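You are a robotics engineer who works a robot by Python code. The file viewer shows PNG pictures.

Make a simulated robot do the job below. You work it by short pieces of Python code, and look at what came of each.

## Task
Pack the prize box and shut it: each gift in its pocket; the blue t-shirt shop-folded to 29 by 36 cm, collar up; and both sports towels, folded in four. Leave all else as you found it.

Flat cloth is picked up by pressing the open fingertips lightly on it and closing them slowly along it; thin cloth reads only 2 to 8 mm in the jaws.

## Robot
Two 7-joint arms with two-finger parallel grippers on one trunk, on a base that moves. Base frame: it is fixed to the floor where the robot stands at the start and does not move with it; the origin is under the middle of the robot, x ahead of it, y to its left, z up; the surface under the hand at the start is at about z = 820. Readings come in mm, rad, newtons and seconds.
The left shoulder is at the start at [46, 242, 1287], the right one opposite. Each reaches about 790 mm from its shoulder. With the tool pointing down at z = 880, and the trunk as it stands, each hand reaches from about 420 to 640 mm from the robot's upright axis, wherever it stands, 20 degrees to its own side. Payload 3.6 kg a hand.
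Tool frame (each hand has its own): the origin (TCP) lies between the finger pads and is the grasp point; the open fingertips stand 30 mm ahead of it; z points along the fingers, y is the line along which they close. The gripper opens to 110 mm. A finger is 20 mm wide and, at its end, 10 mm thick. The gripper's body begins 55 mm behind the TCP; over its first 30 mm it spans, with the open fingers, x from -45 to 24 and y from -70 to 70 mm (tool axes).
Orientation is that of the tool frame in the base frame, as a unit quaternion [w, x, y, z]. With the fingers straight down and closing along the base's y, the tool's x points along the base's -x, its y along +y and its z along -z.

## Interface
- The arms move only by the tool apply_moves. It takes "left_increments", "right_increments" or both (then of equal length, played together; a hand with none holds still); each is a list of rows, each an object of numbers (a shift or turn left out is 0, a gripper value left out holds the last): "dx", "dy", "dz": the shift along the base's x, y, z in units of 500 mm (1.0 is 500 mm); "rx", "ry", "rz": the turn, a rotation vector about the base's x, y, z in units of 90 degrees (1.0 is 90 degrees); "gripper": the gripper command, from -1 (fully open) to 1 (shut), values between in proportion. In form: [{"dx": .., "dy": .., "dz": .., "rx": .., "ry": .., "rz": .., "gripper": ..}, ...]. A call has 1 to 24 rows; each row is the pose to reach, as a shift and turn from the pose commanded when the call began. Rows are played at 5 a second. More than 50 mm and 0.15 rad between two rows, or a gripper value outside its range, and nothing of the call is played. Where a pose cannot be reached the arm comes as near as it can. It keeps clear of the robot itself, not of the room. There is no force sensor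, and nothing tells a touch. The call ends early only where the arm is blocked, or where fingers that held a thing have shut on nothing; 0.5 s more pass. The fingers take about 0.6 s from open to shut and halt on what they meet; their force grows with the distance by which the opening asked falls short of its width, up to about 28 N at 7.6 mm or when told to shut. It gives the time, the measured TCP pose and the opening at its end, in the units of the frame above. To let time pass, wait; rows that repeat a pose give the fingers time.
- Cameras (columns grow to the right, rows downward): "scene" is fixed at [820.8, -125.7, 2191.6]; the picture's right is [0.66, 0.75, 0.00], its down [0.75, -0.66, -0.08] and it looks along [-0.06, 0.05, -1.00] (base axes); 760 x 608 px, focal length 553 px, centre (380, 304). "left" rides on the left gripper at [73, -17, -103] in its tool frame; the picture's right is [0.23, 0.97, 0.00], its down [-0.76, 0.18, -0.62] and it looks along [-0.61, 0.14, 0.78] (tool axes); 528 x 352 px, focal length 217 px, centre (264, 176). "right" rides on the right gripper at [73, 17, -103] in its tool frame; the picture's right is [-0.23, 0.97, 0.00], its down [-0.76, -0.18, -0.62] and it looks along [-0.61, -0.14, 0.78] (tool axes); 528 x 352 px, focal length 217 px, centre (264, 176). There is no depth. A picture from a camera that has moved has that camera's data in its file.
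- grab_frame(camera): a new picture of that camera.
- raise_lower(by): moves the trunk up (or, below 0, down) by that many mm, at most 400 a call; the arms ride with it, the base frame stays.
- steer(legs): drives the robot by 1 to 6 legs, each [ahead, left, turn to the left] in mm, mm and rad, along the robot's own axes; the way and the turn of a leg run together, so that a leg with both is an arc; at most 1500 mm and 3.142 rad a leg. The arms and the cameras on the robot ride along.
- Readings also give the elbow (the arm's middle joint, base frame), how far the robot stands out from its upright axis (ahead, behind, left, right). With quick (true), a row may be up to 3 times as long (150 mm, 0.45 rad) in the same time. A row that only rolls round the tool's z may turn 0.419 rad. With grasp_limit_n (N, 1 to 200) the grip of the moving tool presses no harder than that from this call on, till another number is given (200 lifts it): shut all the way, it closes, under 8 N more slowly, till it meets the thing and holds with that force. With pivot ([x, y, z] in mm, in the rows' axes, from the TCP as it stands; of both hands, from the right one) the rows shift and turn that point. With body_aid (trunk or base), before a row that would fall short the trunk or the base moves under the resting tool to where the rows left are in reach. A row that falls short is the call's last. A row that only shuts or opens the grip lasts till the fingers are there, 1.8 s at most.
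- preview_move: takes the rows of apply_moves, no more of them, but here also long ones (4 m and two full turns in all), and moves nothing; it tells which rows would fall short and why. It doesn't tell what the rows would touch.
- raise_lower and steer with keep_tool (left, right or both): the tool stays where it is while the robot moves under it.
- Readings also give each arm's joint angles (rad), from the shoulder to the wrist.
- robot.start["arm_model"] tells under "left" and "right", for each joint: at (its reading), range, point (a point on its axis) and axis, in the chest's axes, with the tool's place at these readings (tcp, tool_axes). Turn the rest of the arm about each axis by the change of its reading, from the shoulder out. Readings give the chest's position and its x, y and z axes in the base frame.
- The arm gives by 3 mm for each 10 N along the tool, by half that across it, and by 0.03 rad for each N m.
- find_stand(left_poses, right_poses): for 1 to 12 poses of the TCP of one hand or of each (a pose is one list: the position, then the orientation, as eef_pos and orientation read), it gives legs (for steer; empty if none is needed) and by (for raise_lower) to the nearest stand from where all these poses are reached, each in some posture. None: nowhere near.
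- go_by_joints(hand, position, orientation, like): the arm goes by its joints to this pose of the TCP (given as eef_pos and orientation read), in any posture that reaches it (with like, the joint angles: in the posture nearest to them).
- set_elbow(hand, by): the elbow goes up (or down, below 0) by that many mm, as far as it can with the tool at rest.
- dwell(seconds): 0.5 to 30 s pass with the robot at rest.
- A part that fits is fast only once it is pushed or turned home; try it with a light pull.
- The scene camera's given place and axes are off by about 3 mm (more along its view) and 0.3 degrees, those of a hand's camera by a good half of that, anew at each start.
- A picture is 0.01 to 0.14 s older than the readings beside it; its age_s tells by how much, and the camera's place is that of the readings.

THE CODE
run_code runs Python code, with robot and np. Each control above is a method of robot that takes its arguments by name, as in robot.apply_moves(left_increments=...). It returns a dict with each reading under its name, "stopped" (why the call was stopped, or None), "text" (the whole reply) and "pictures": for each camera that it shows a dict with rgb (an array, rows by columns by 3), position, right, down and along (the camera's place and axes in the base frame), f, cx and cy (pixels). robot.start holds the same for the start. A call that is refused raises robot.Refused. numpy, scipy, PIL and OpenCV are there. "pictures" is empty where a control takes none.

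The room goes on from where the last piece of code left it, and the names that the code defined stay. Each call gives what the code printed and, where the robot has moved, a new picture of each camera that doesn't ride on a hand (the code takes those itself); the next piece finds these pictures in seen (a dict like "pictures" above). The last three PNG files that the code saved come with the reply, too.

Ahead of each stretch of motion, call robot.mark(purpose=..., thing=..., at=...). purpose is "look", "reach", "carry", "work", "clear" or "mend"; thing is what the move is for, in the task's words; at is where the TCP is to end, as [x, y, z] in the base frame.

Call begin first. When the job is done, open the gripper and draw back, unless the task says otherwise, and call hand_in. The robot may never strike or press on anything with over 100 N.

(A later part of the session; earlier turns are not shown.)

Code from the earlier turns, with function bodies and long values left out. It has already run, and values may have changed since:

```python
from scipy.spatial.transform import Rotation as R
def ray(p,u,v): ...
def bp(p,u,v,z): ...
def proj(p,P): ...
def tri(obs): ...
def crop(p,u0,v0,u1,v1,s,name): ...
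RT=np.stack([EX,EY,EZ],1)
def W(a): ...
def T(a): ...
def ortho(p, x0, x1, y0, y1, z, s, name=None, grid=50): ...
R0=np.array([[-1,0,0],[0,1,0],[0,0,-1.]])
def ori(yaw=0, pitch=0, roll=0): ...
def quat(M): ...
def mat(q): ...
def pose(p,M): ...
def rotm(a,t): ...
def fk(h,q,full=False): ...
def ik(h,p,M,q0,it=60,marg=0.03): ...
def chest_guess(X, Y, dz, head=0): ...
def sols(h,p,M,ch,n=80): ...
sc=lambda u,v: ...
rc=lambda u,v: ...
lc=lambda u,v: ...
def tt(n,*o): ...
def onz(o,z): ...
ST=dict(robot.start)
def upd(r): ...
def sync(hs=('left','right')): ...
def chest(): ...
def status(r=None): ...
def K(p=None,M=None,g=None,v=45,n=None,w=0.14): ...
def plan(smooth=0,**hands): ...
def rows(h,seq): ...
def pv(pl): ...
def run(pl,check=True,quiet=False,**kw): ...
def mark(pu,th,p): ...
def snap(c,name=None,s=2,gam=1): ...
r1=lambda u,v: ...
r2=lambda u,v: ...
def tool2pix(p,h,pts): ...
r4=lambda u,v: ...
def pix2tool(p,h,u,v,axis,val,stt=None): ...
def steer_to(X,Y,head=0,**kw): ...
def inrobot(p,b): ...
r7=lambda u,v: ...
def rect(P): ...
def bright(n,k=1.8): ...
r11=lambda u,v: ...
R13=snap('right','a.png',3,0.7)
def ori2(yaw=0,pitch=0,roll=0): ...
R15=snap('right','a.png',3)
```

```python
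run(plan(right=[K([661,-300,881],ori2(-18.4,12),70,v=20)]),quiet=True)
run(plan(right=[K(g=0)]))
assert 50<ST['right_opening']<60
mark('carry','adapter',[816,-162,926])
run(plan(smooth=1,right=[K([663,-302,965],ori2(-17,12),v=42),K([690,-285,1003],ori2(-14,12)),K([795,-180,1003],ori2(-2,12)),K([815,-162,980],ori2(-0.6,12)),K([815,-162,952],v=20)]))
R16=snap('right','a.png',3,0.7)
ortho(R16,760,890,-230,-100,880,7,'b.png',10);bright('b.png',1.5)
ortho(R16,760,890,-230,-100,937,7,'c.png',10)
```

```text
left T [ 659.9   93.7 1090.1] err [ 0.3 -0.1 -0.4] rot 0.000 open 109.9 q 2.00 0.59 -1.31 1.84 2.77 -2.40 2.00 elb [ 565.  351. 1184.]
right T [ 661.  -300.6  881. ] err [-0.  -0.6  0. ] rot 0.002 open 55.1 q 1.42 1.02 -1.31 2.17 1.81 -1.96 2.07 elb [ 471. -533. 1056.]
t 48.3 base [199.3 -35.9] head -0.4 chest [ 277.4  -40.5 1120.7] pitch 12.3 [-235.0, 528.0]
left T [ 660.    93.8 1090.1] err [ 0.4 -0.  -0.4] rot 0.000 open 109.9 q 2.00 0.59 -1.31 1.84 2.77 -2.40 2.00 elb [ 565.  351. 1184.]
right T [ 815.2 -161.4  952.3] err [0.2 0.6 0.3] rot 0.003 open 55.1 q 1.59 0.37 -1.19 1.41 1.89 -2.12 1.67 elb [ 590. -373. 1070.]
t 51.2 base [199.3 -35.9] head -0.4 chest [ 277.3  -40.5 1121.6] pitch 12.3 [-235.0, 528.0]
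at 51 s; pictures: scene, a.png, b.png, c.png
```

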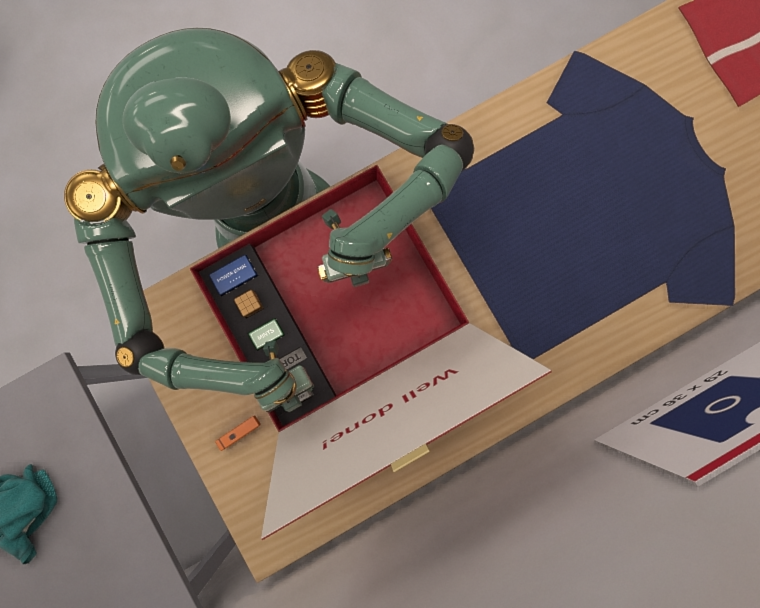

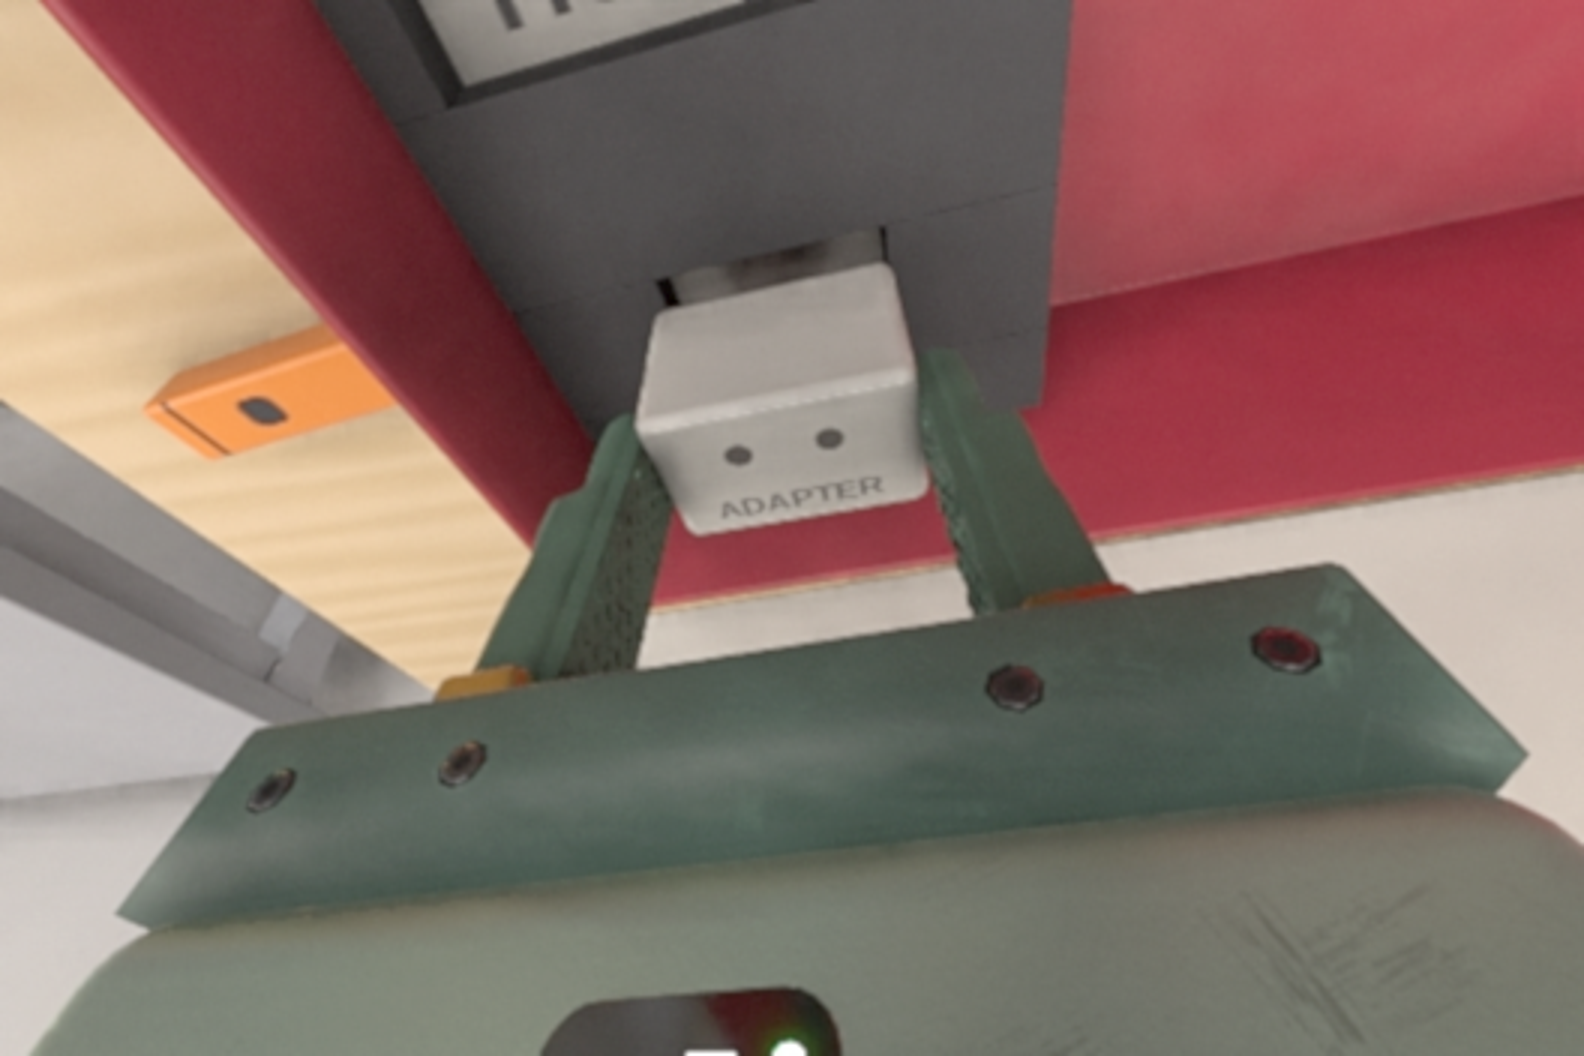

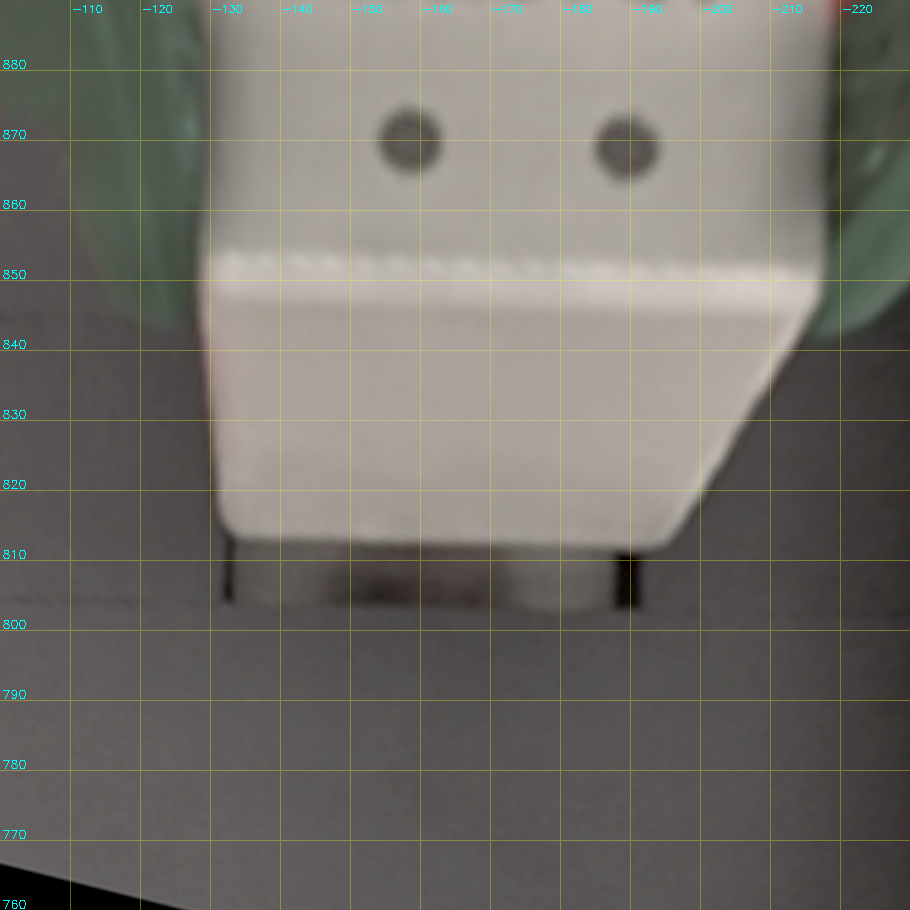

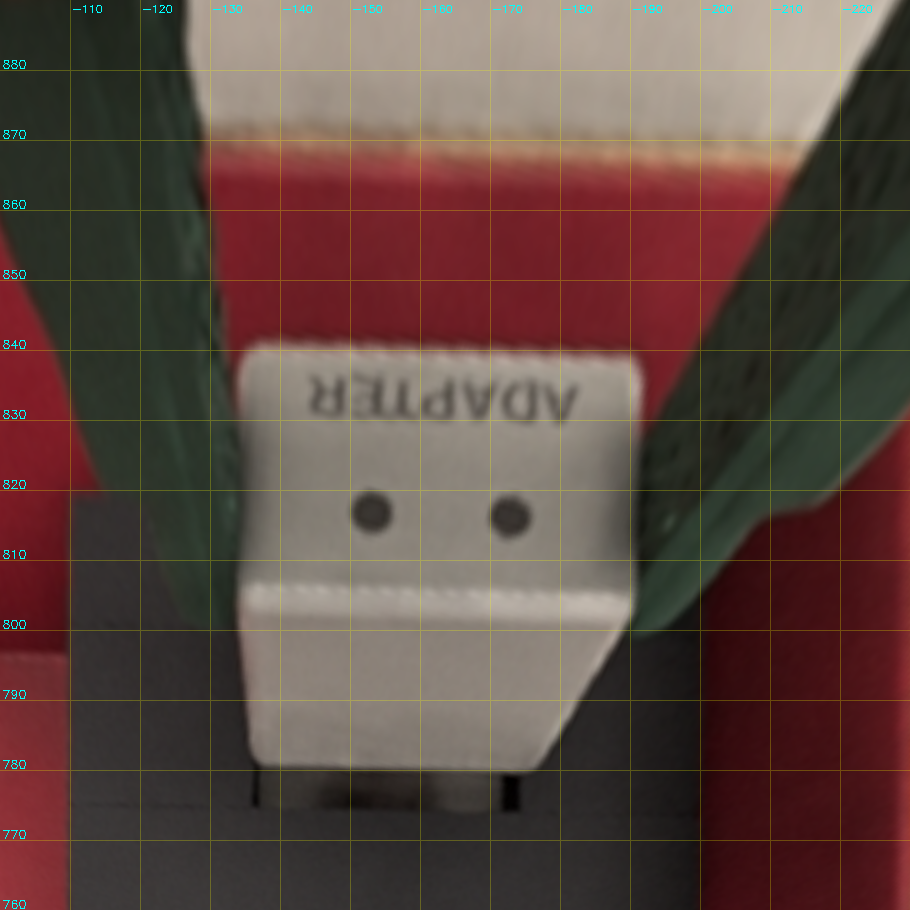

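```python
run(plan(right=[K([820.3,-161.7,937],ori2(-0.5,12),v=10)]))
R17=snap('right','a.png',3,0.7)
ortho(R17,780,850,-210,-115,881,10,'b.png',10);bright('b.png',1.5)
```

```text
left T [ 660.1   93.8 1090. ] err [ 0.5  0.  -0.5] rot 0.000 open 109.9 q 2.00 0.59 -1.31 1.84 2.77 -2.40 2.00 elb [ 565.  351. 1184.]
right T [ 820.1 -161.9  936.7] err [-0.2 -0.2 -0.3] rot 0.006 open 55.1 q 1.56 0.36 -1.19 1.38 1.83 -2.09 1.62 elb [ 589. -370. 1061.]
t 52.0 base [199.3 -35.9] head -0.4 chest [ 277.3  -40.6 1121.5] pitch 12.3 [-235.0, 528.0]
at 52 s; pictures: scene, a.png, b.png
```

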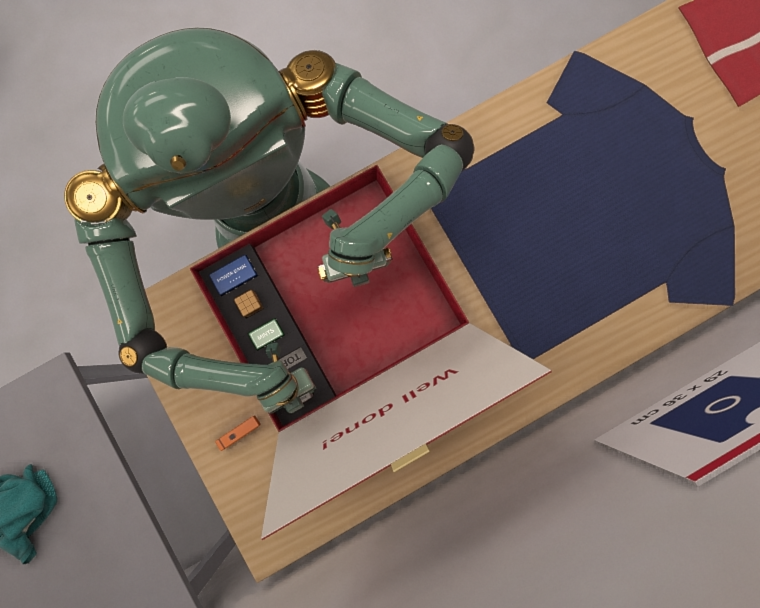

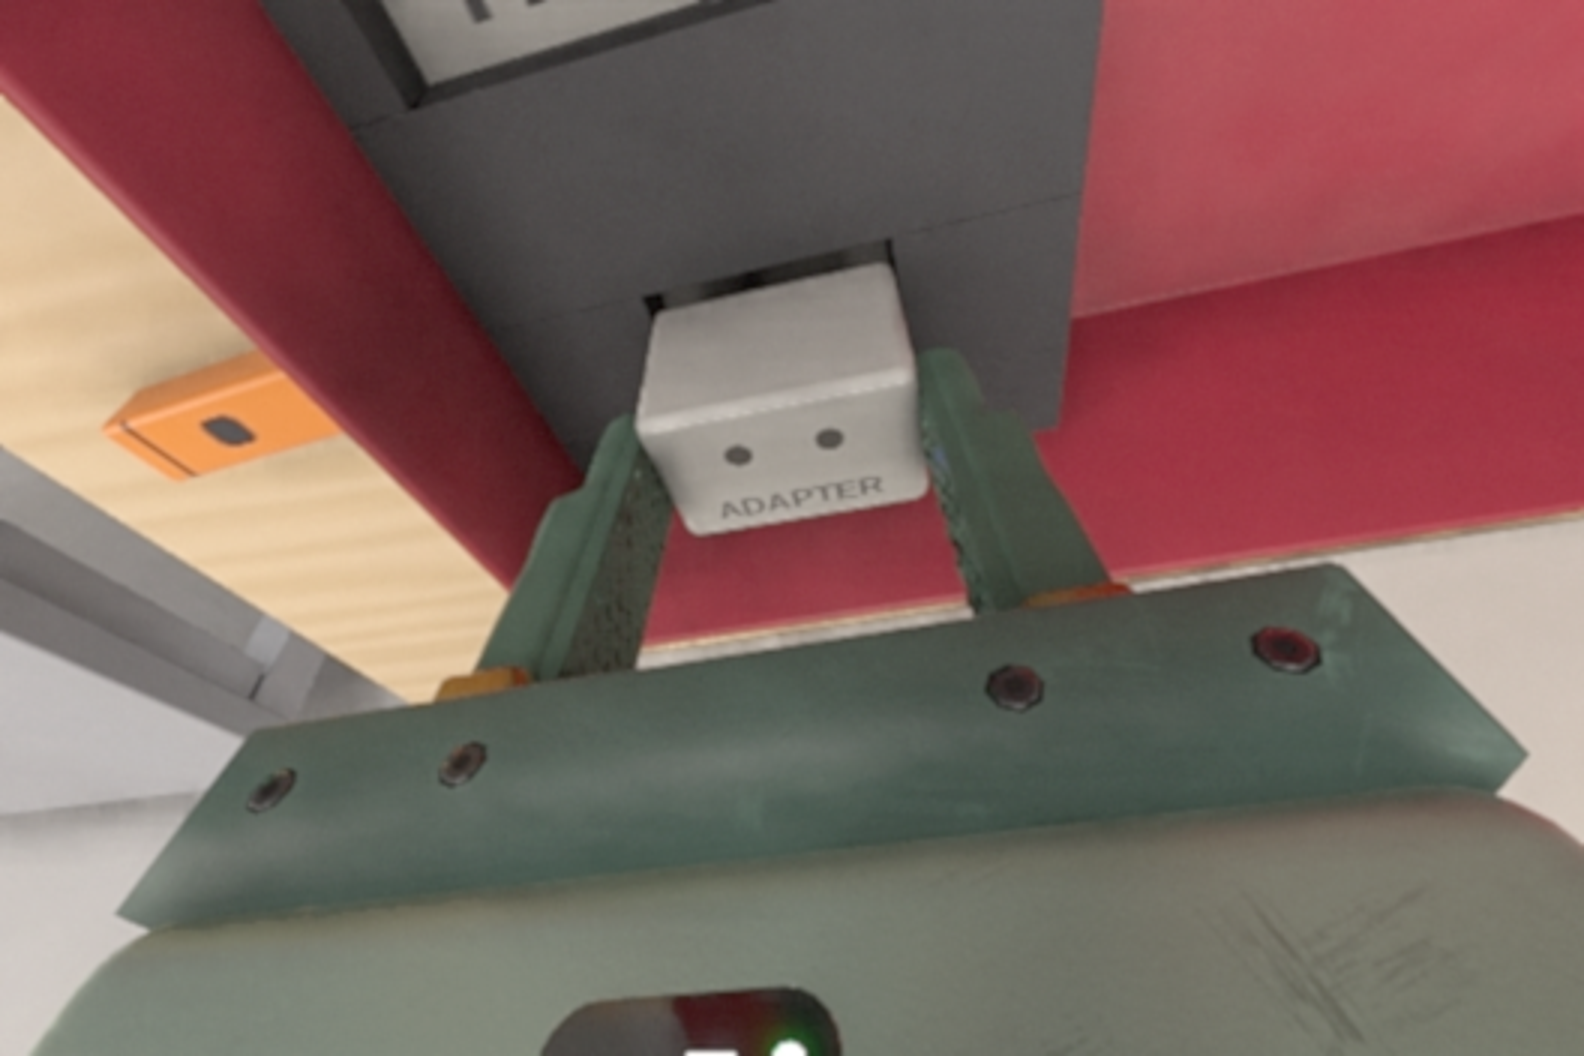

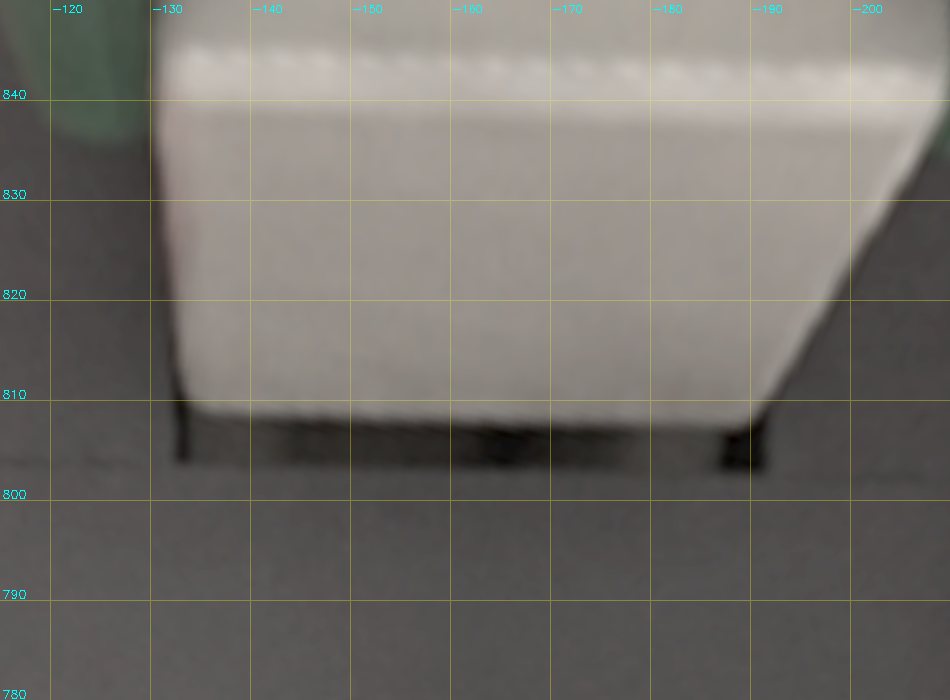

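```python
run(plan(right=[K([820.6,-161.6,923.5],ori2(-0.3,12),v=7)]))
R18=snap('right','a.png',3,0.7)
```

```text
left T [ 659.4   93.9 1090.3] err [-0.2  0.1 -0.2] rot 0.000 open 109.9 q 2.00 0.59 -1.31 1.84 2.77 -2.40 2.00 elb [ 565.  351. 1184.]
right T [ 819.8 -161.4  924. ] err [-0.8  0.2  0.5] rot 0.003 open 55.1 q 1.53 0.36 -1.19 1.38 1.80 -2.06 1.60 elb [ 588. -370. 1053.]
t 52.7 base [199.2 -35.9] head -0.4 chest [ 276.7  -40.3 1121.7] pitch 12.2 [-235.0, 528.0]
at 53 s; pictures: scene, a.png
```

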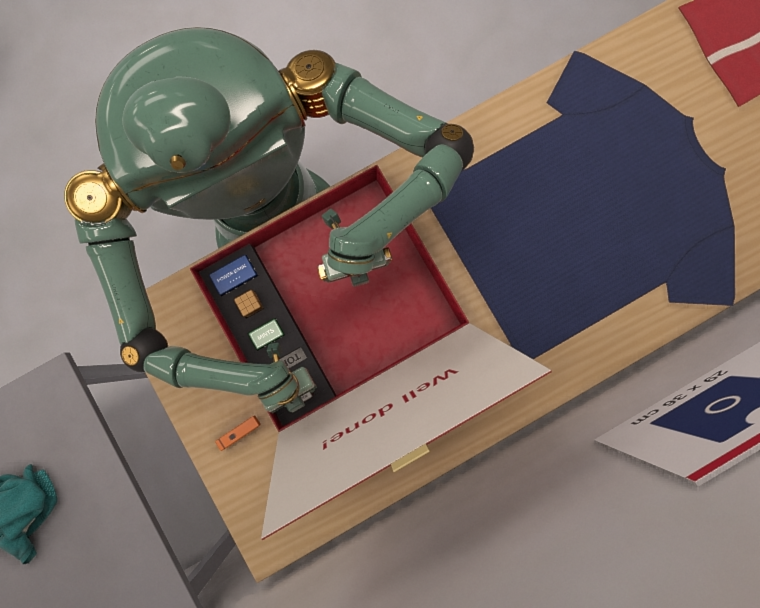

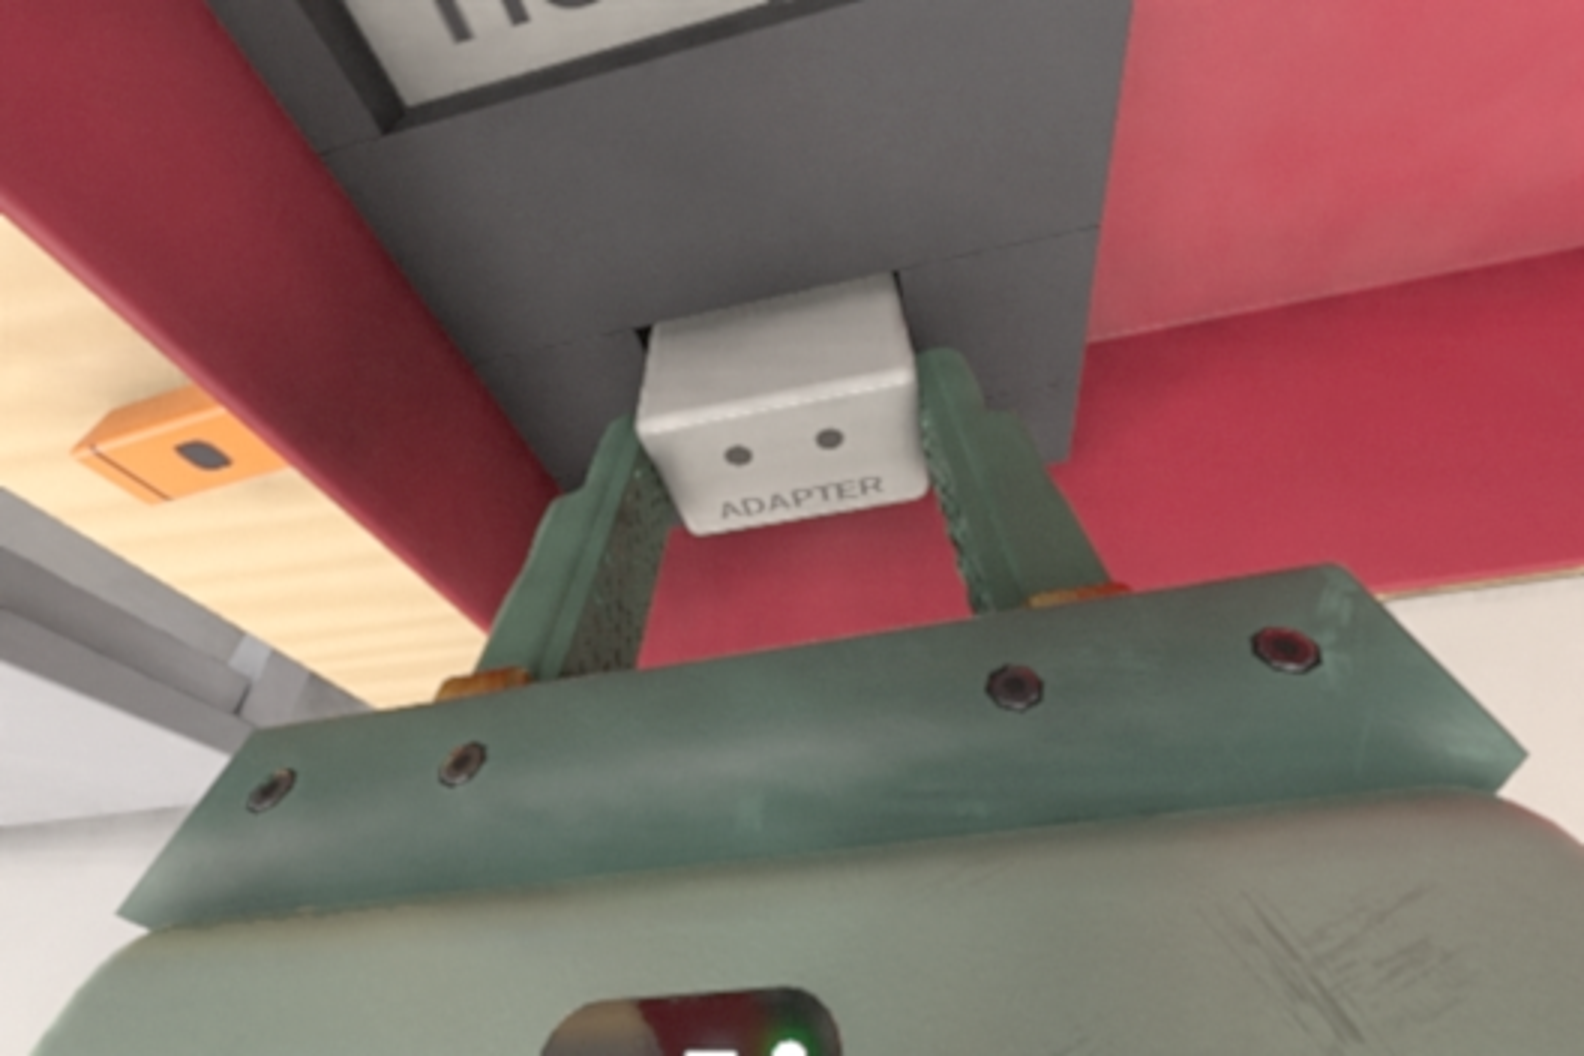

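```python
mark('clear','adapter',[810,-162,985])
run(plan(right=[K(g=67)]),quiet=True)
mark('reach','torch',[833,-343,868])
run(plan(smooth=1,right=[K([812,-163,975],v=35),K([785,-215,990],ori2(25,8),60),K([800,-325,985],ori2(75,2),55),K([830,-343,945],ori(93.5),52),K([832,-343,905],v=25)]))
R19=snap('right','a.png',3)
ortho(R19,790,880,-420,-270,851,7,'b.png',10)
```

```text
left T [ 660.3   93.9 1089.7] err [ 0.7  0.1 -0.8] rot 0.000 open 109.9 q 2.00 0.59 -1.31 1.84 2.77 -2.40 2.00 elb [ 565.  351. 1184.]
right T [ 832.2 -343.3  904.4] err [ 0.2 -0.3 -0.6] rot 0.002 open 51.3 q 1.38 0.51 -0.80 1.11 1.88 -2.38 -0.38 elb [ 560. -419. 1025.]
t 57.3 base [199.3 -35.9] head -0.4 chest [ 277.4  -40.6 1121.8] pitch 12.3 [-235.0, 528.0]
at 57 s; pictures: scene, a.png, b.png
```

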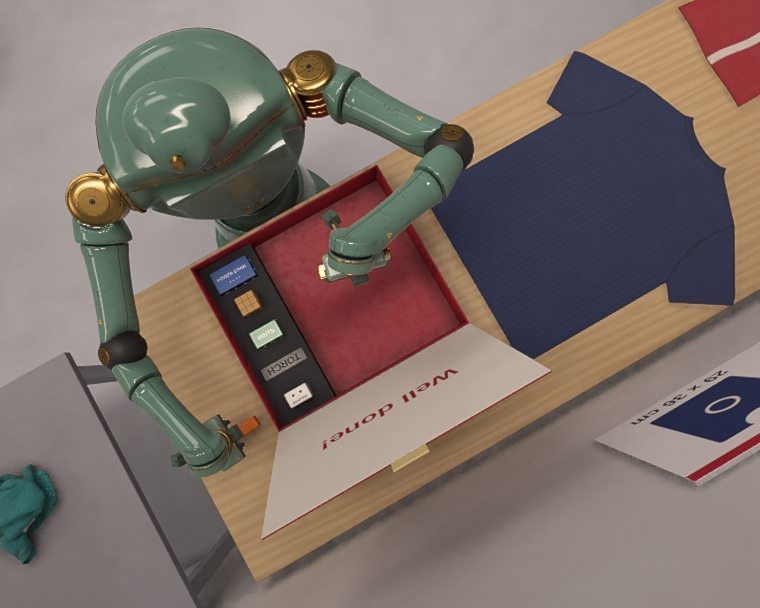

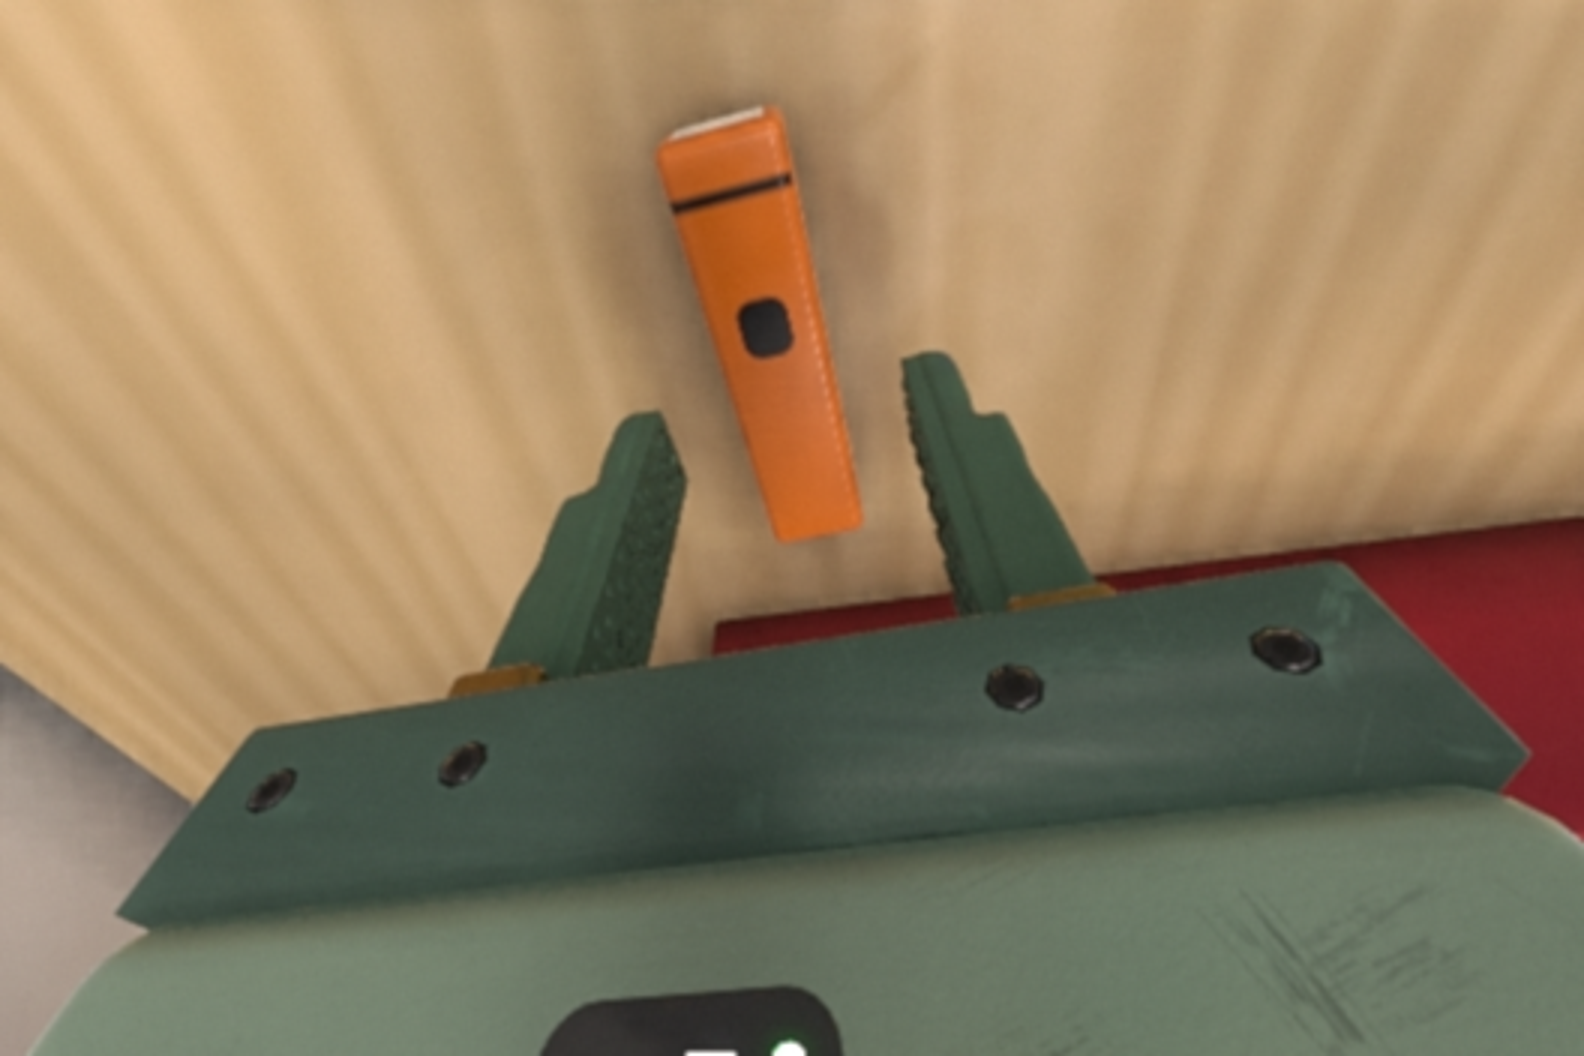

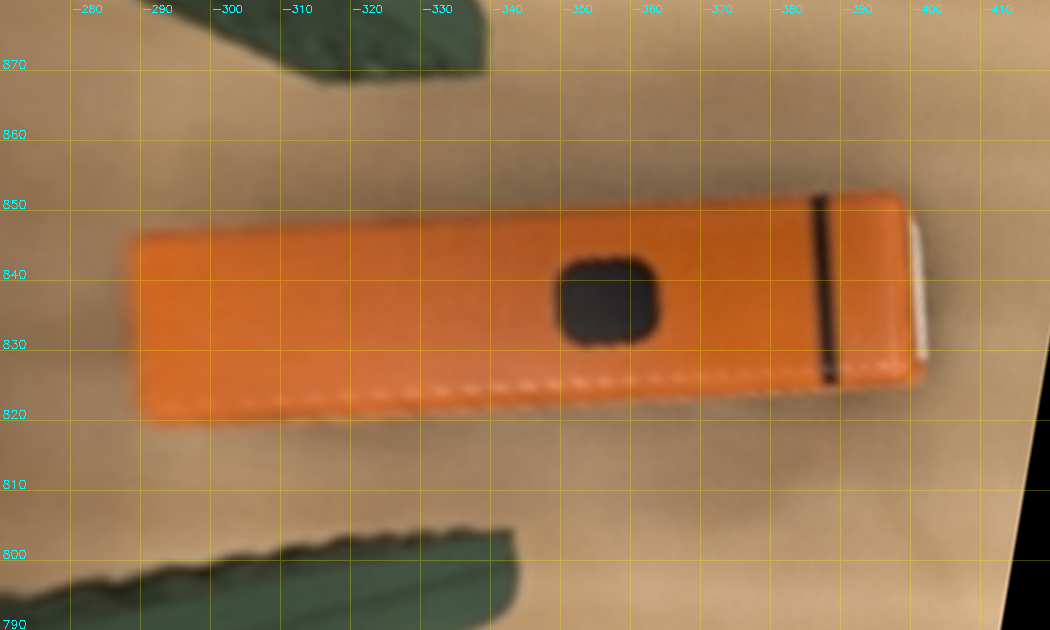

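```python
run(plan(right=[K([834.6,-346,870],ori(93.3),44,v=20)]),quiet=True)
run(plan(right=[K(g=0)]))
assert 22<ST['right_opening']<32
mark('carry','torch',[742,-164,914])
run(plan(smooth=1,right=[K([825,-346,945],ori(93),v=40),K([785,-320,992],ori(92)),K([745,-195,994],ori(90)),K([742,-164,968],ori(89.7)),K([742,-164,938],v=20)]))
R20=snap('right','a.png',3,0.7)
ortho(R20,690,800,-240,-90,881,7,'b.png',10);bright('b.png',1.5)
ortho(R20,690,800,-240,-90,923,7,'c.png',10)
```

```text
left T [ 660.1   93.9 1089.8] err [ 0.5  0.1 -0.7] rot 0.000 open 109.9 q 2.00 0.59 -1.31 1.84 2.77 -2.40 2.00 elb [ 565.  351. 1184.]
right T [ 834.7 -345.8  869.7] err [ 0.1  0.2 -0.3] rot 0.003 open 27.0 q 1.32 0.49 -0.78 1.07 1.75 -2.27 -0.48 elb [ 557. -414. 1009.]
t 58.7 base [199.3 -35.9] head -0.4 chest [ 277.2  -40.5 1121.9] pitch 12.3 [-235.0, 528.0]
left T [ 660.    94.  1089.9] err [ 0.5  0.2 -0.6] rot 0.000 open 109.9 q 2.00 0.59 -1.31 1.84 2.77 -2.40 2.00 elb [ 565.  351. 1184.]
right T [ 742.1 -164.3  937.6] err [ 0.1 -0.3 -0.4] rot 0.003 open 27.0 q 1.56 0.45 -1.22 1.59 2.21 -2.30 0.34 elb [ 581. -396. 1062.]
t 61.2 base [199.3 -35.9] head -0.4 chest [ 277.3  -40.4 1121.5] pitch 12.3 [-235.0, 528.0]
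at 61 s; pictures: scene, a.png, b.png, c.png
```

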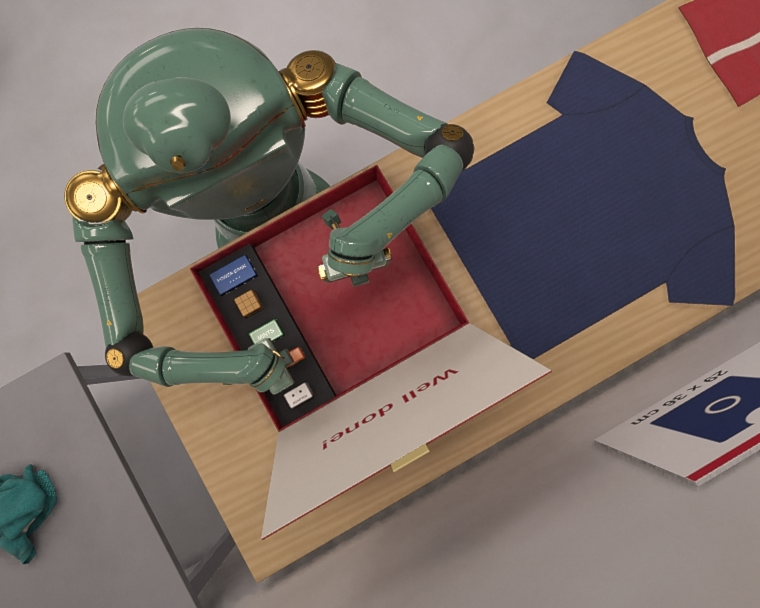

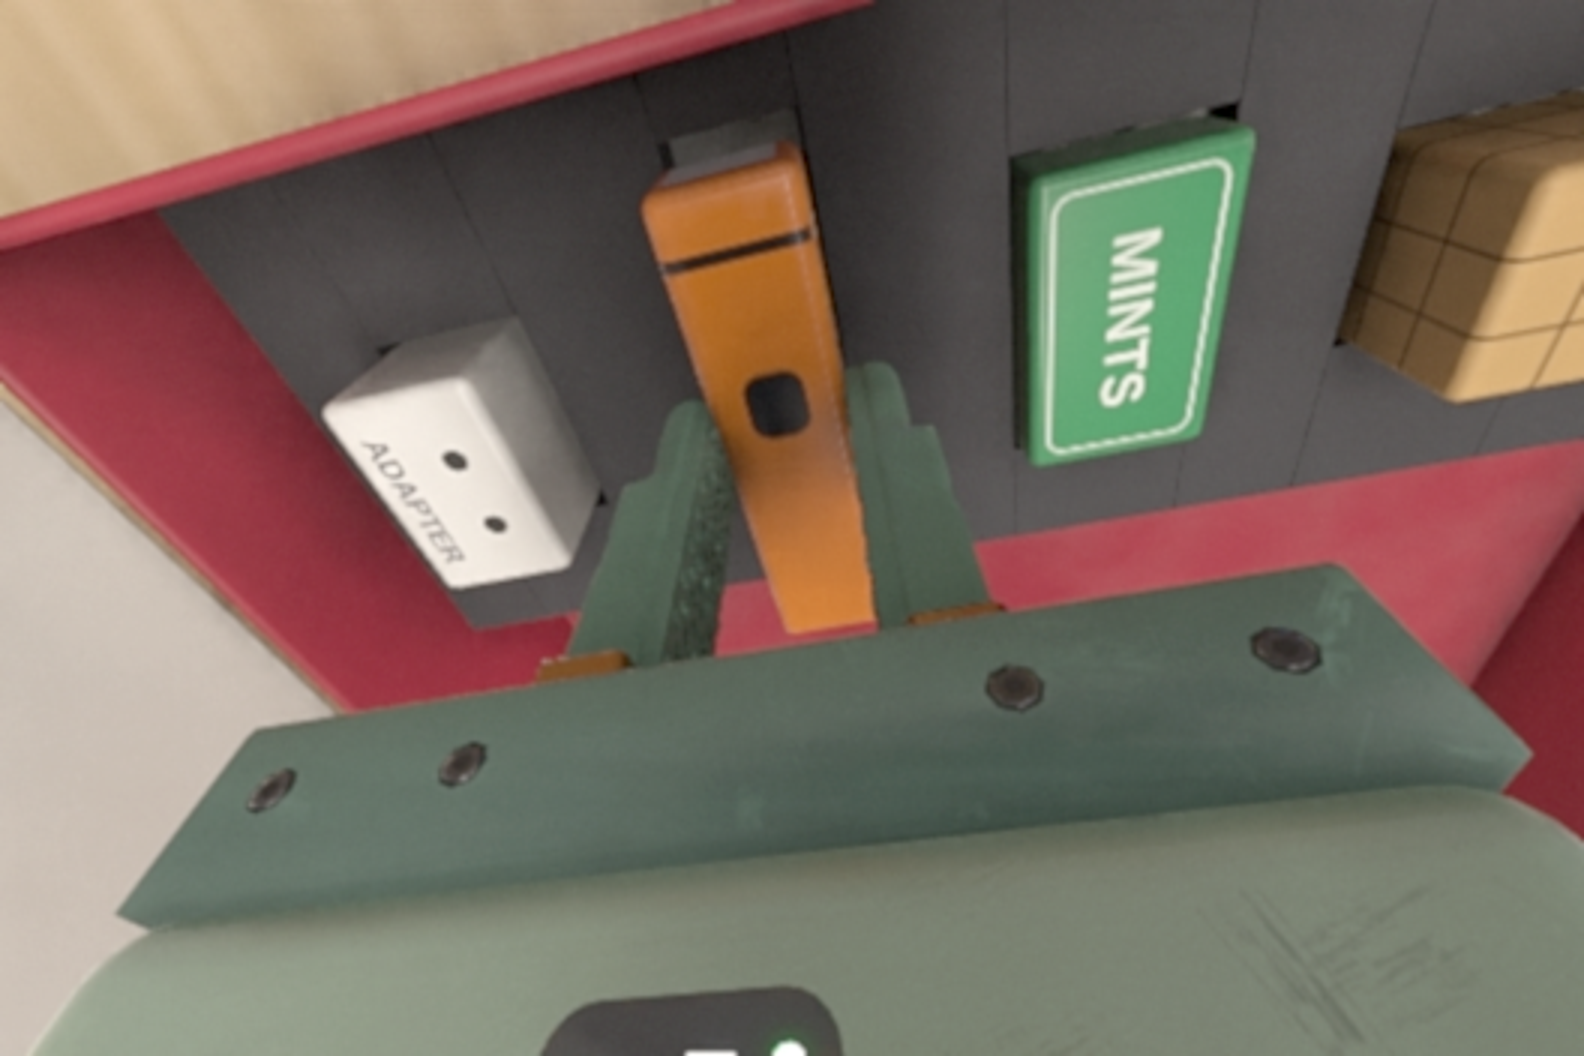

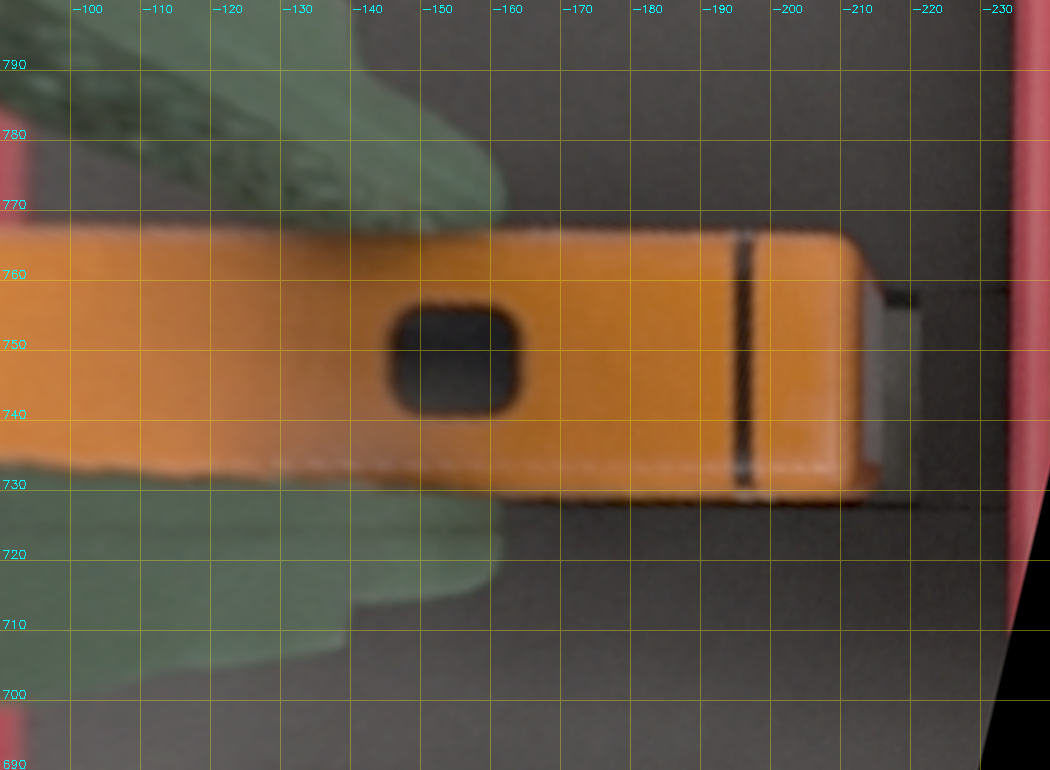

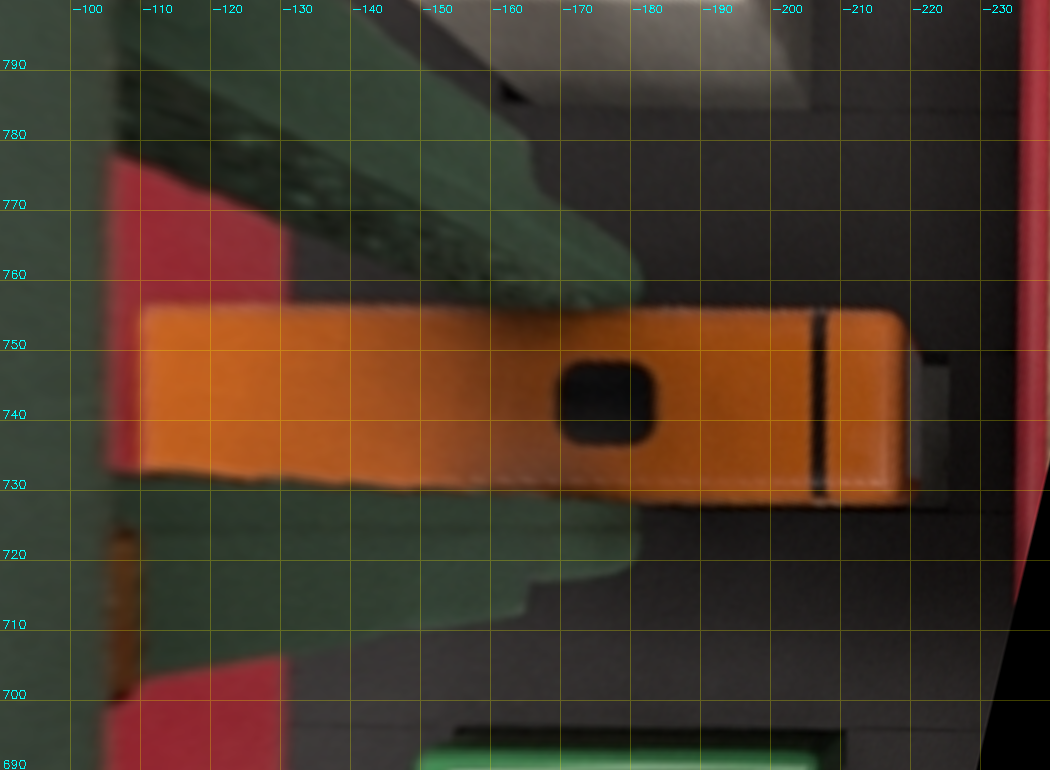

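```python
run(plan(right=[K([742.9,-163.8,928],v=10),K([742.9,-163.8,914],v=7)]))
R21=snap('right','a.png',3,0.7)
```

```text
left T [ 660.2   93.8 1089.8] err [ 0.6  0.  -0.7] rot 0.000 open 109.9 q 2.00 0.59 -1.31 1.84 2.77 -2.40 2.00 elb [ 565.  351. 1184.]
right T [ 743.3 -163.9  913.7] err [ 0.4 -0.1 -0.3] rot 0.002 open 27.0 q 1.50 0.45 -1.21 1.58 2.13 -2.27 0.30 elb [ 578. -395. 1045.]
t 62.2 base [199.3 -35.9] head -0.4 chest [ 277.4  -40.6 1121.5] pitch 12.3 [-235.0, 528.0]
at 62 s; pictures: scene, a.png
```

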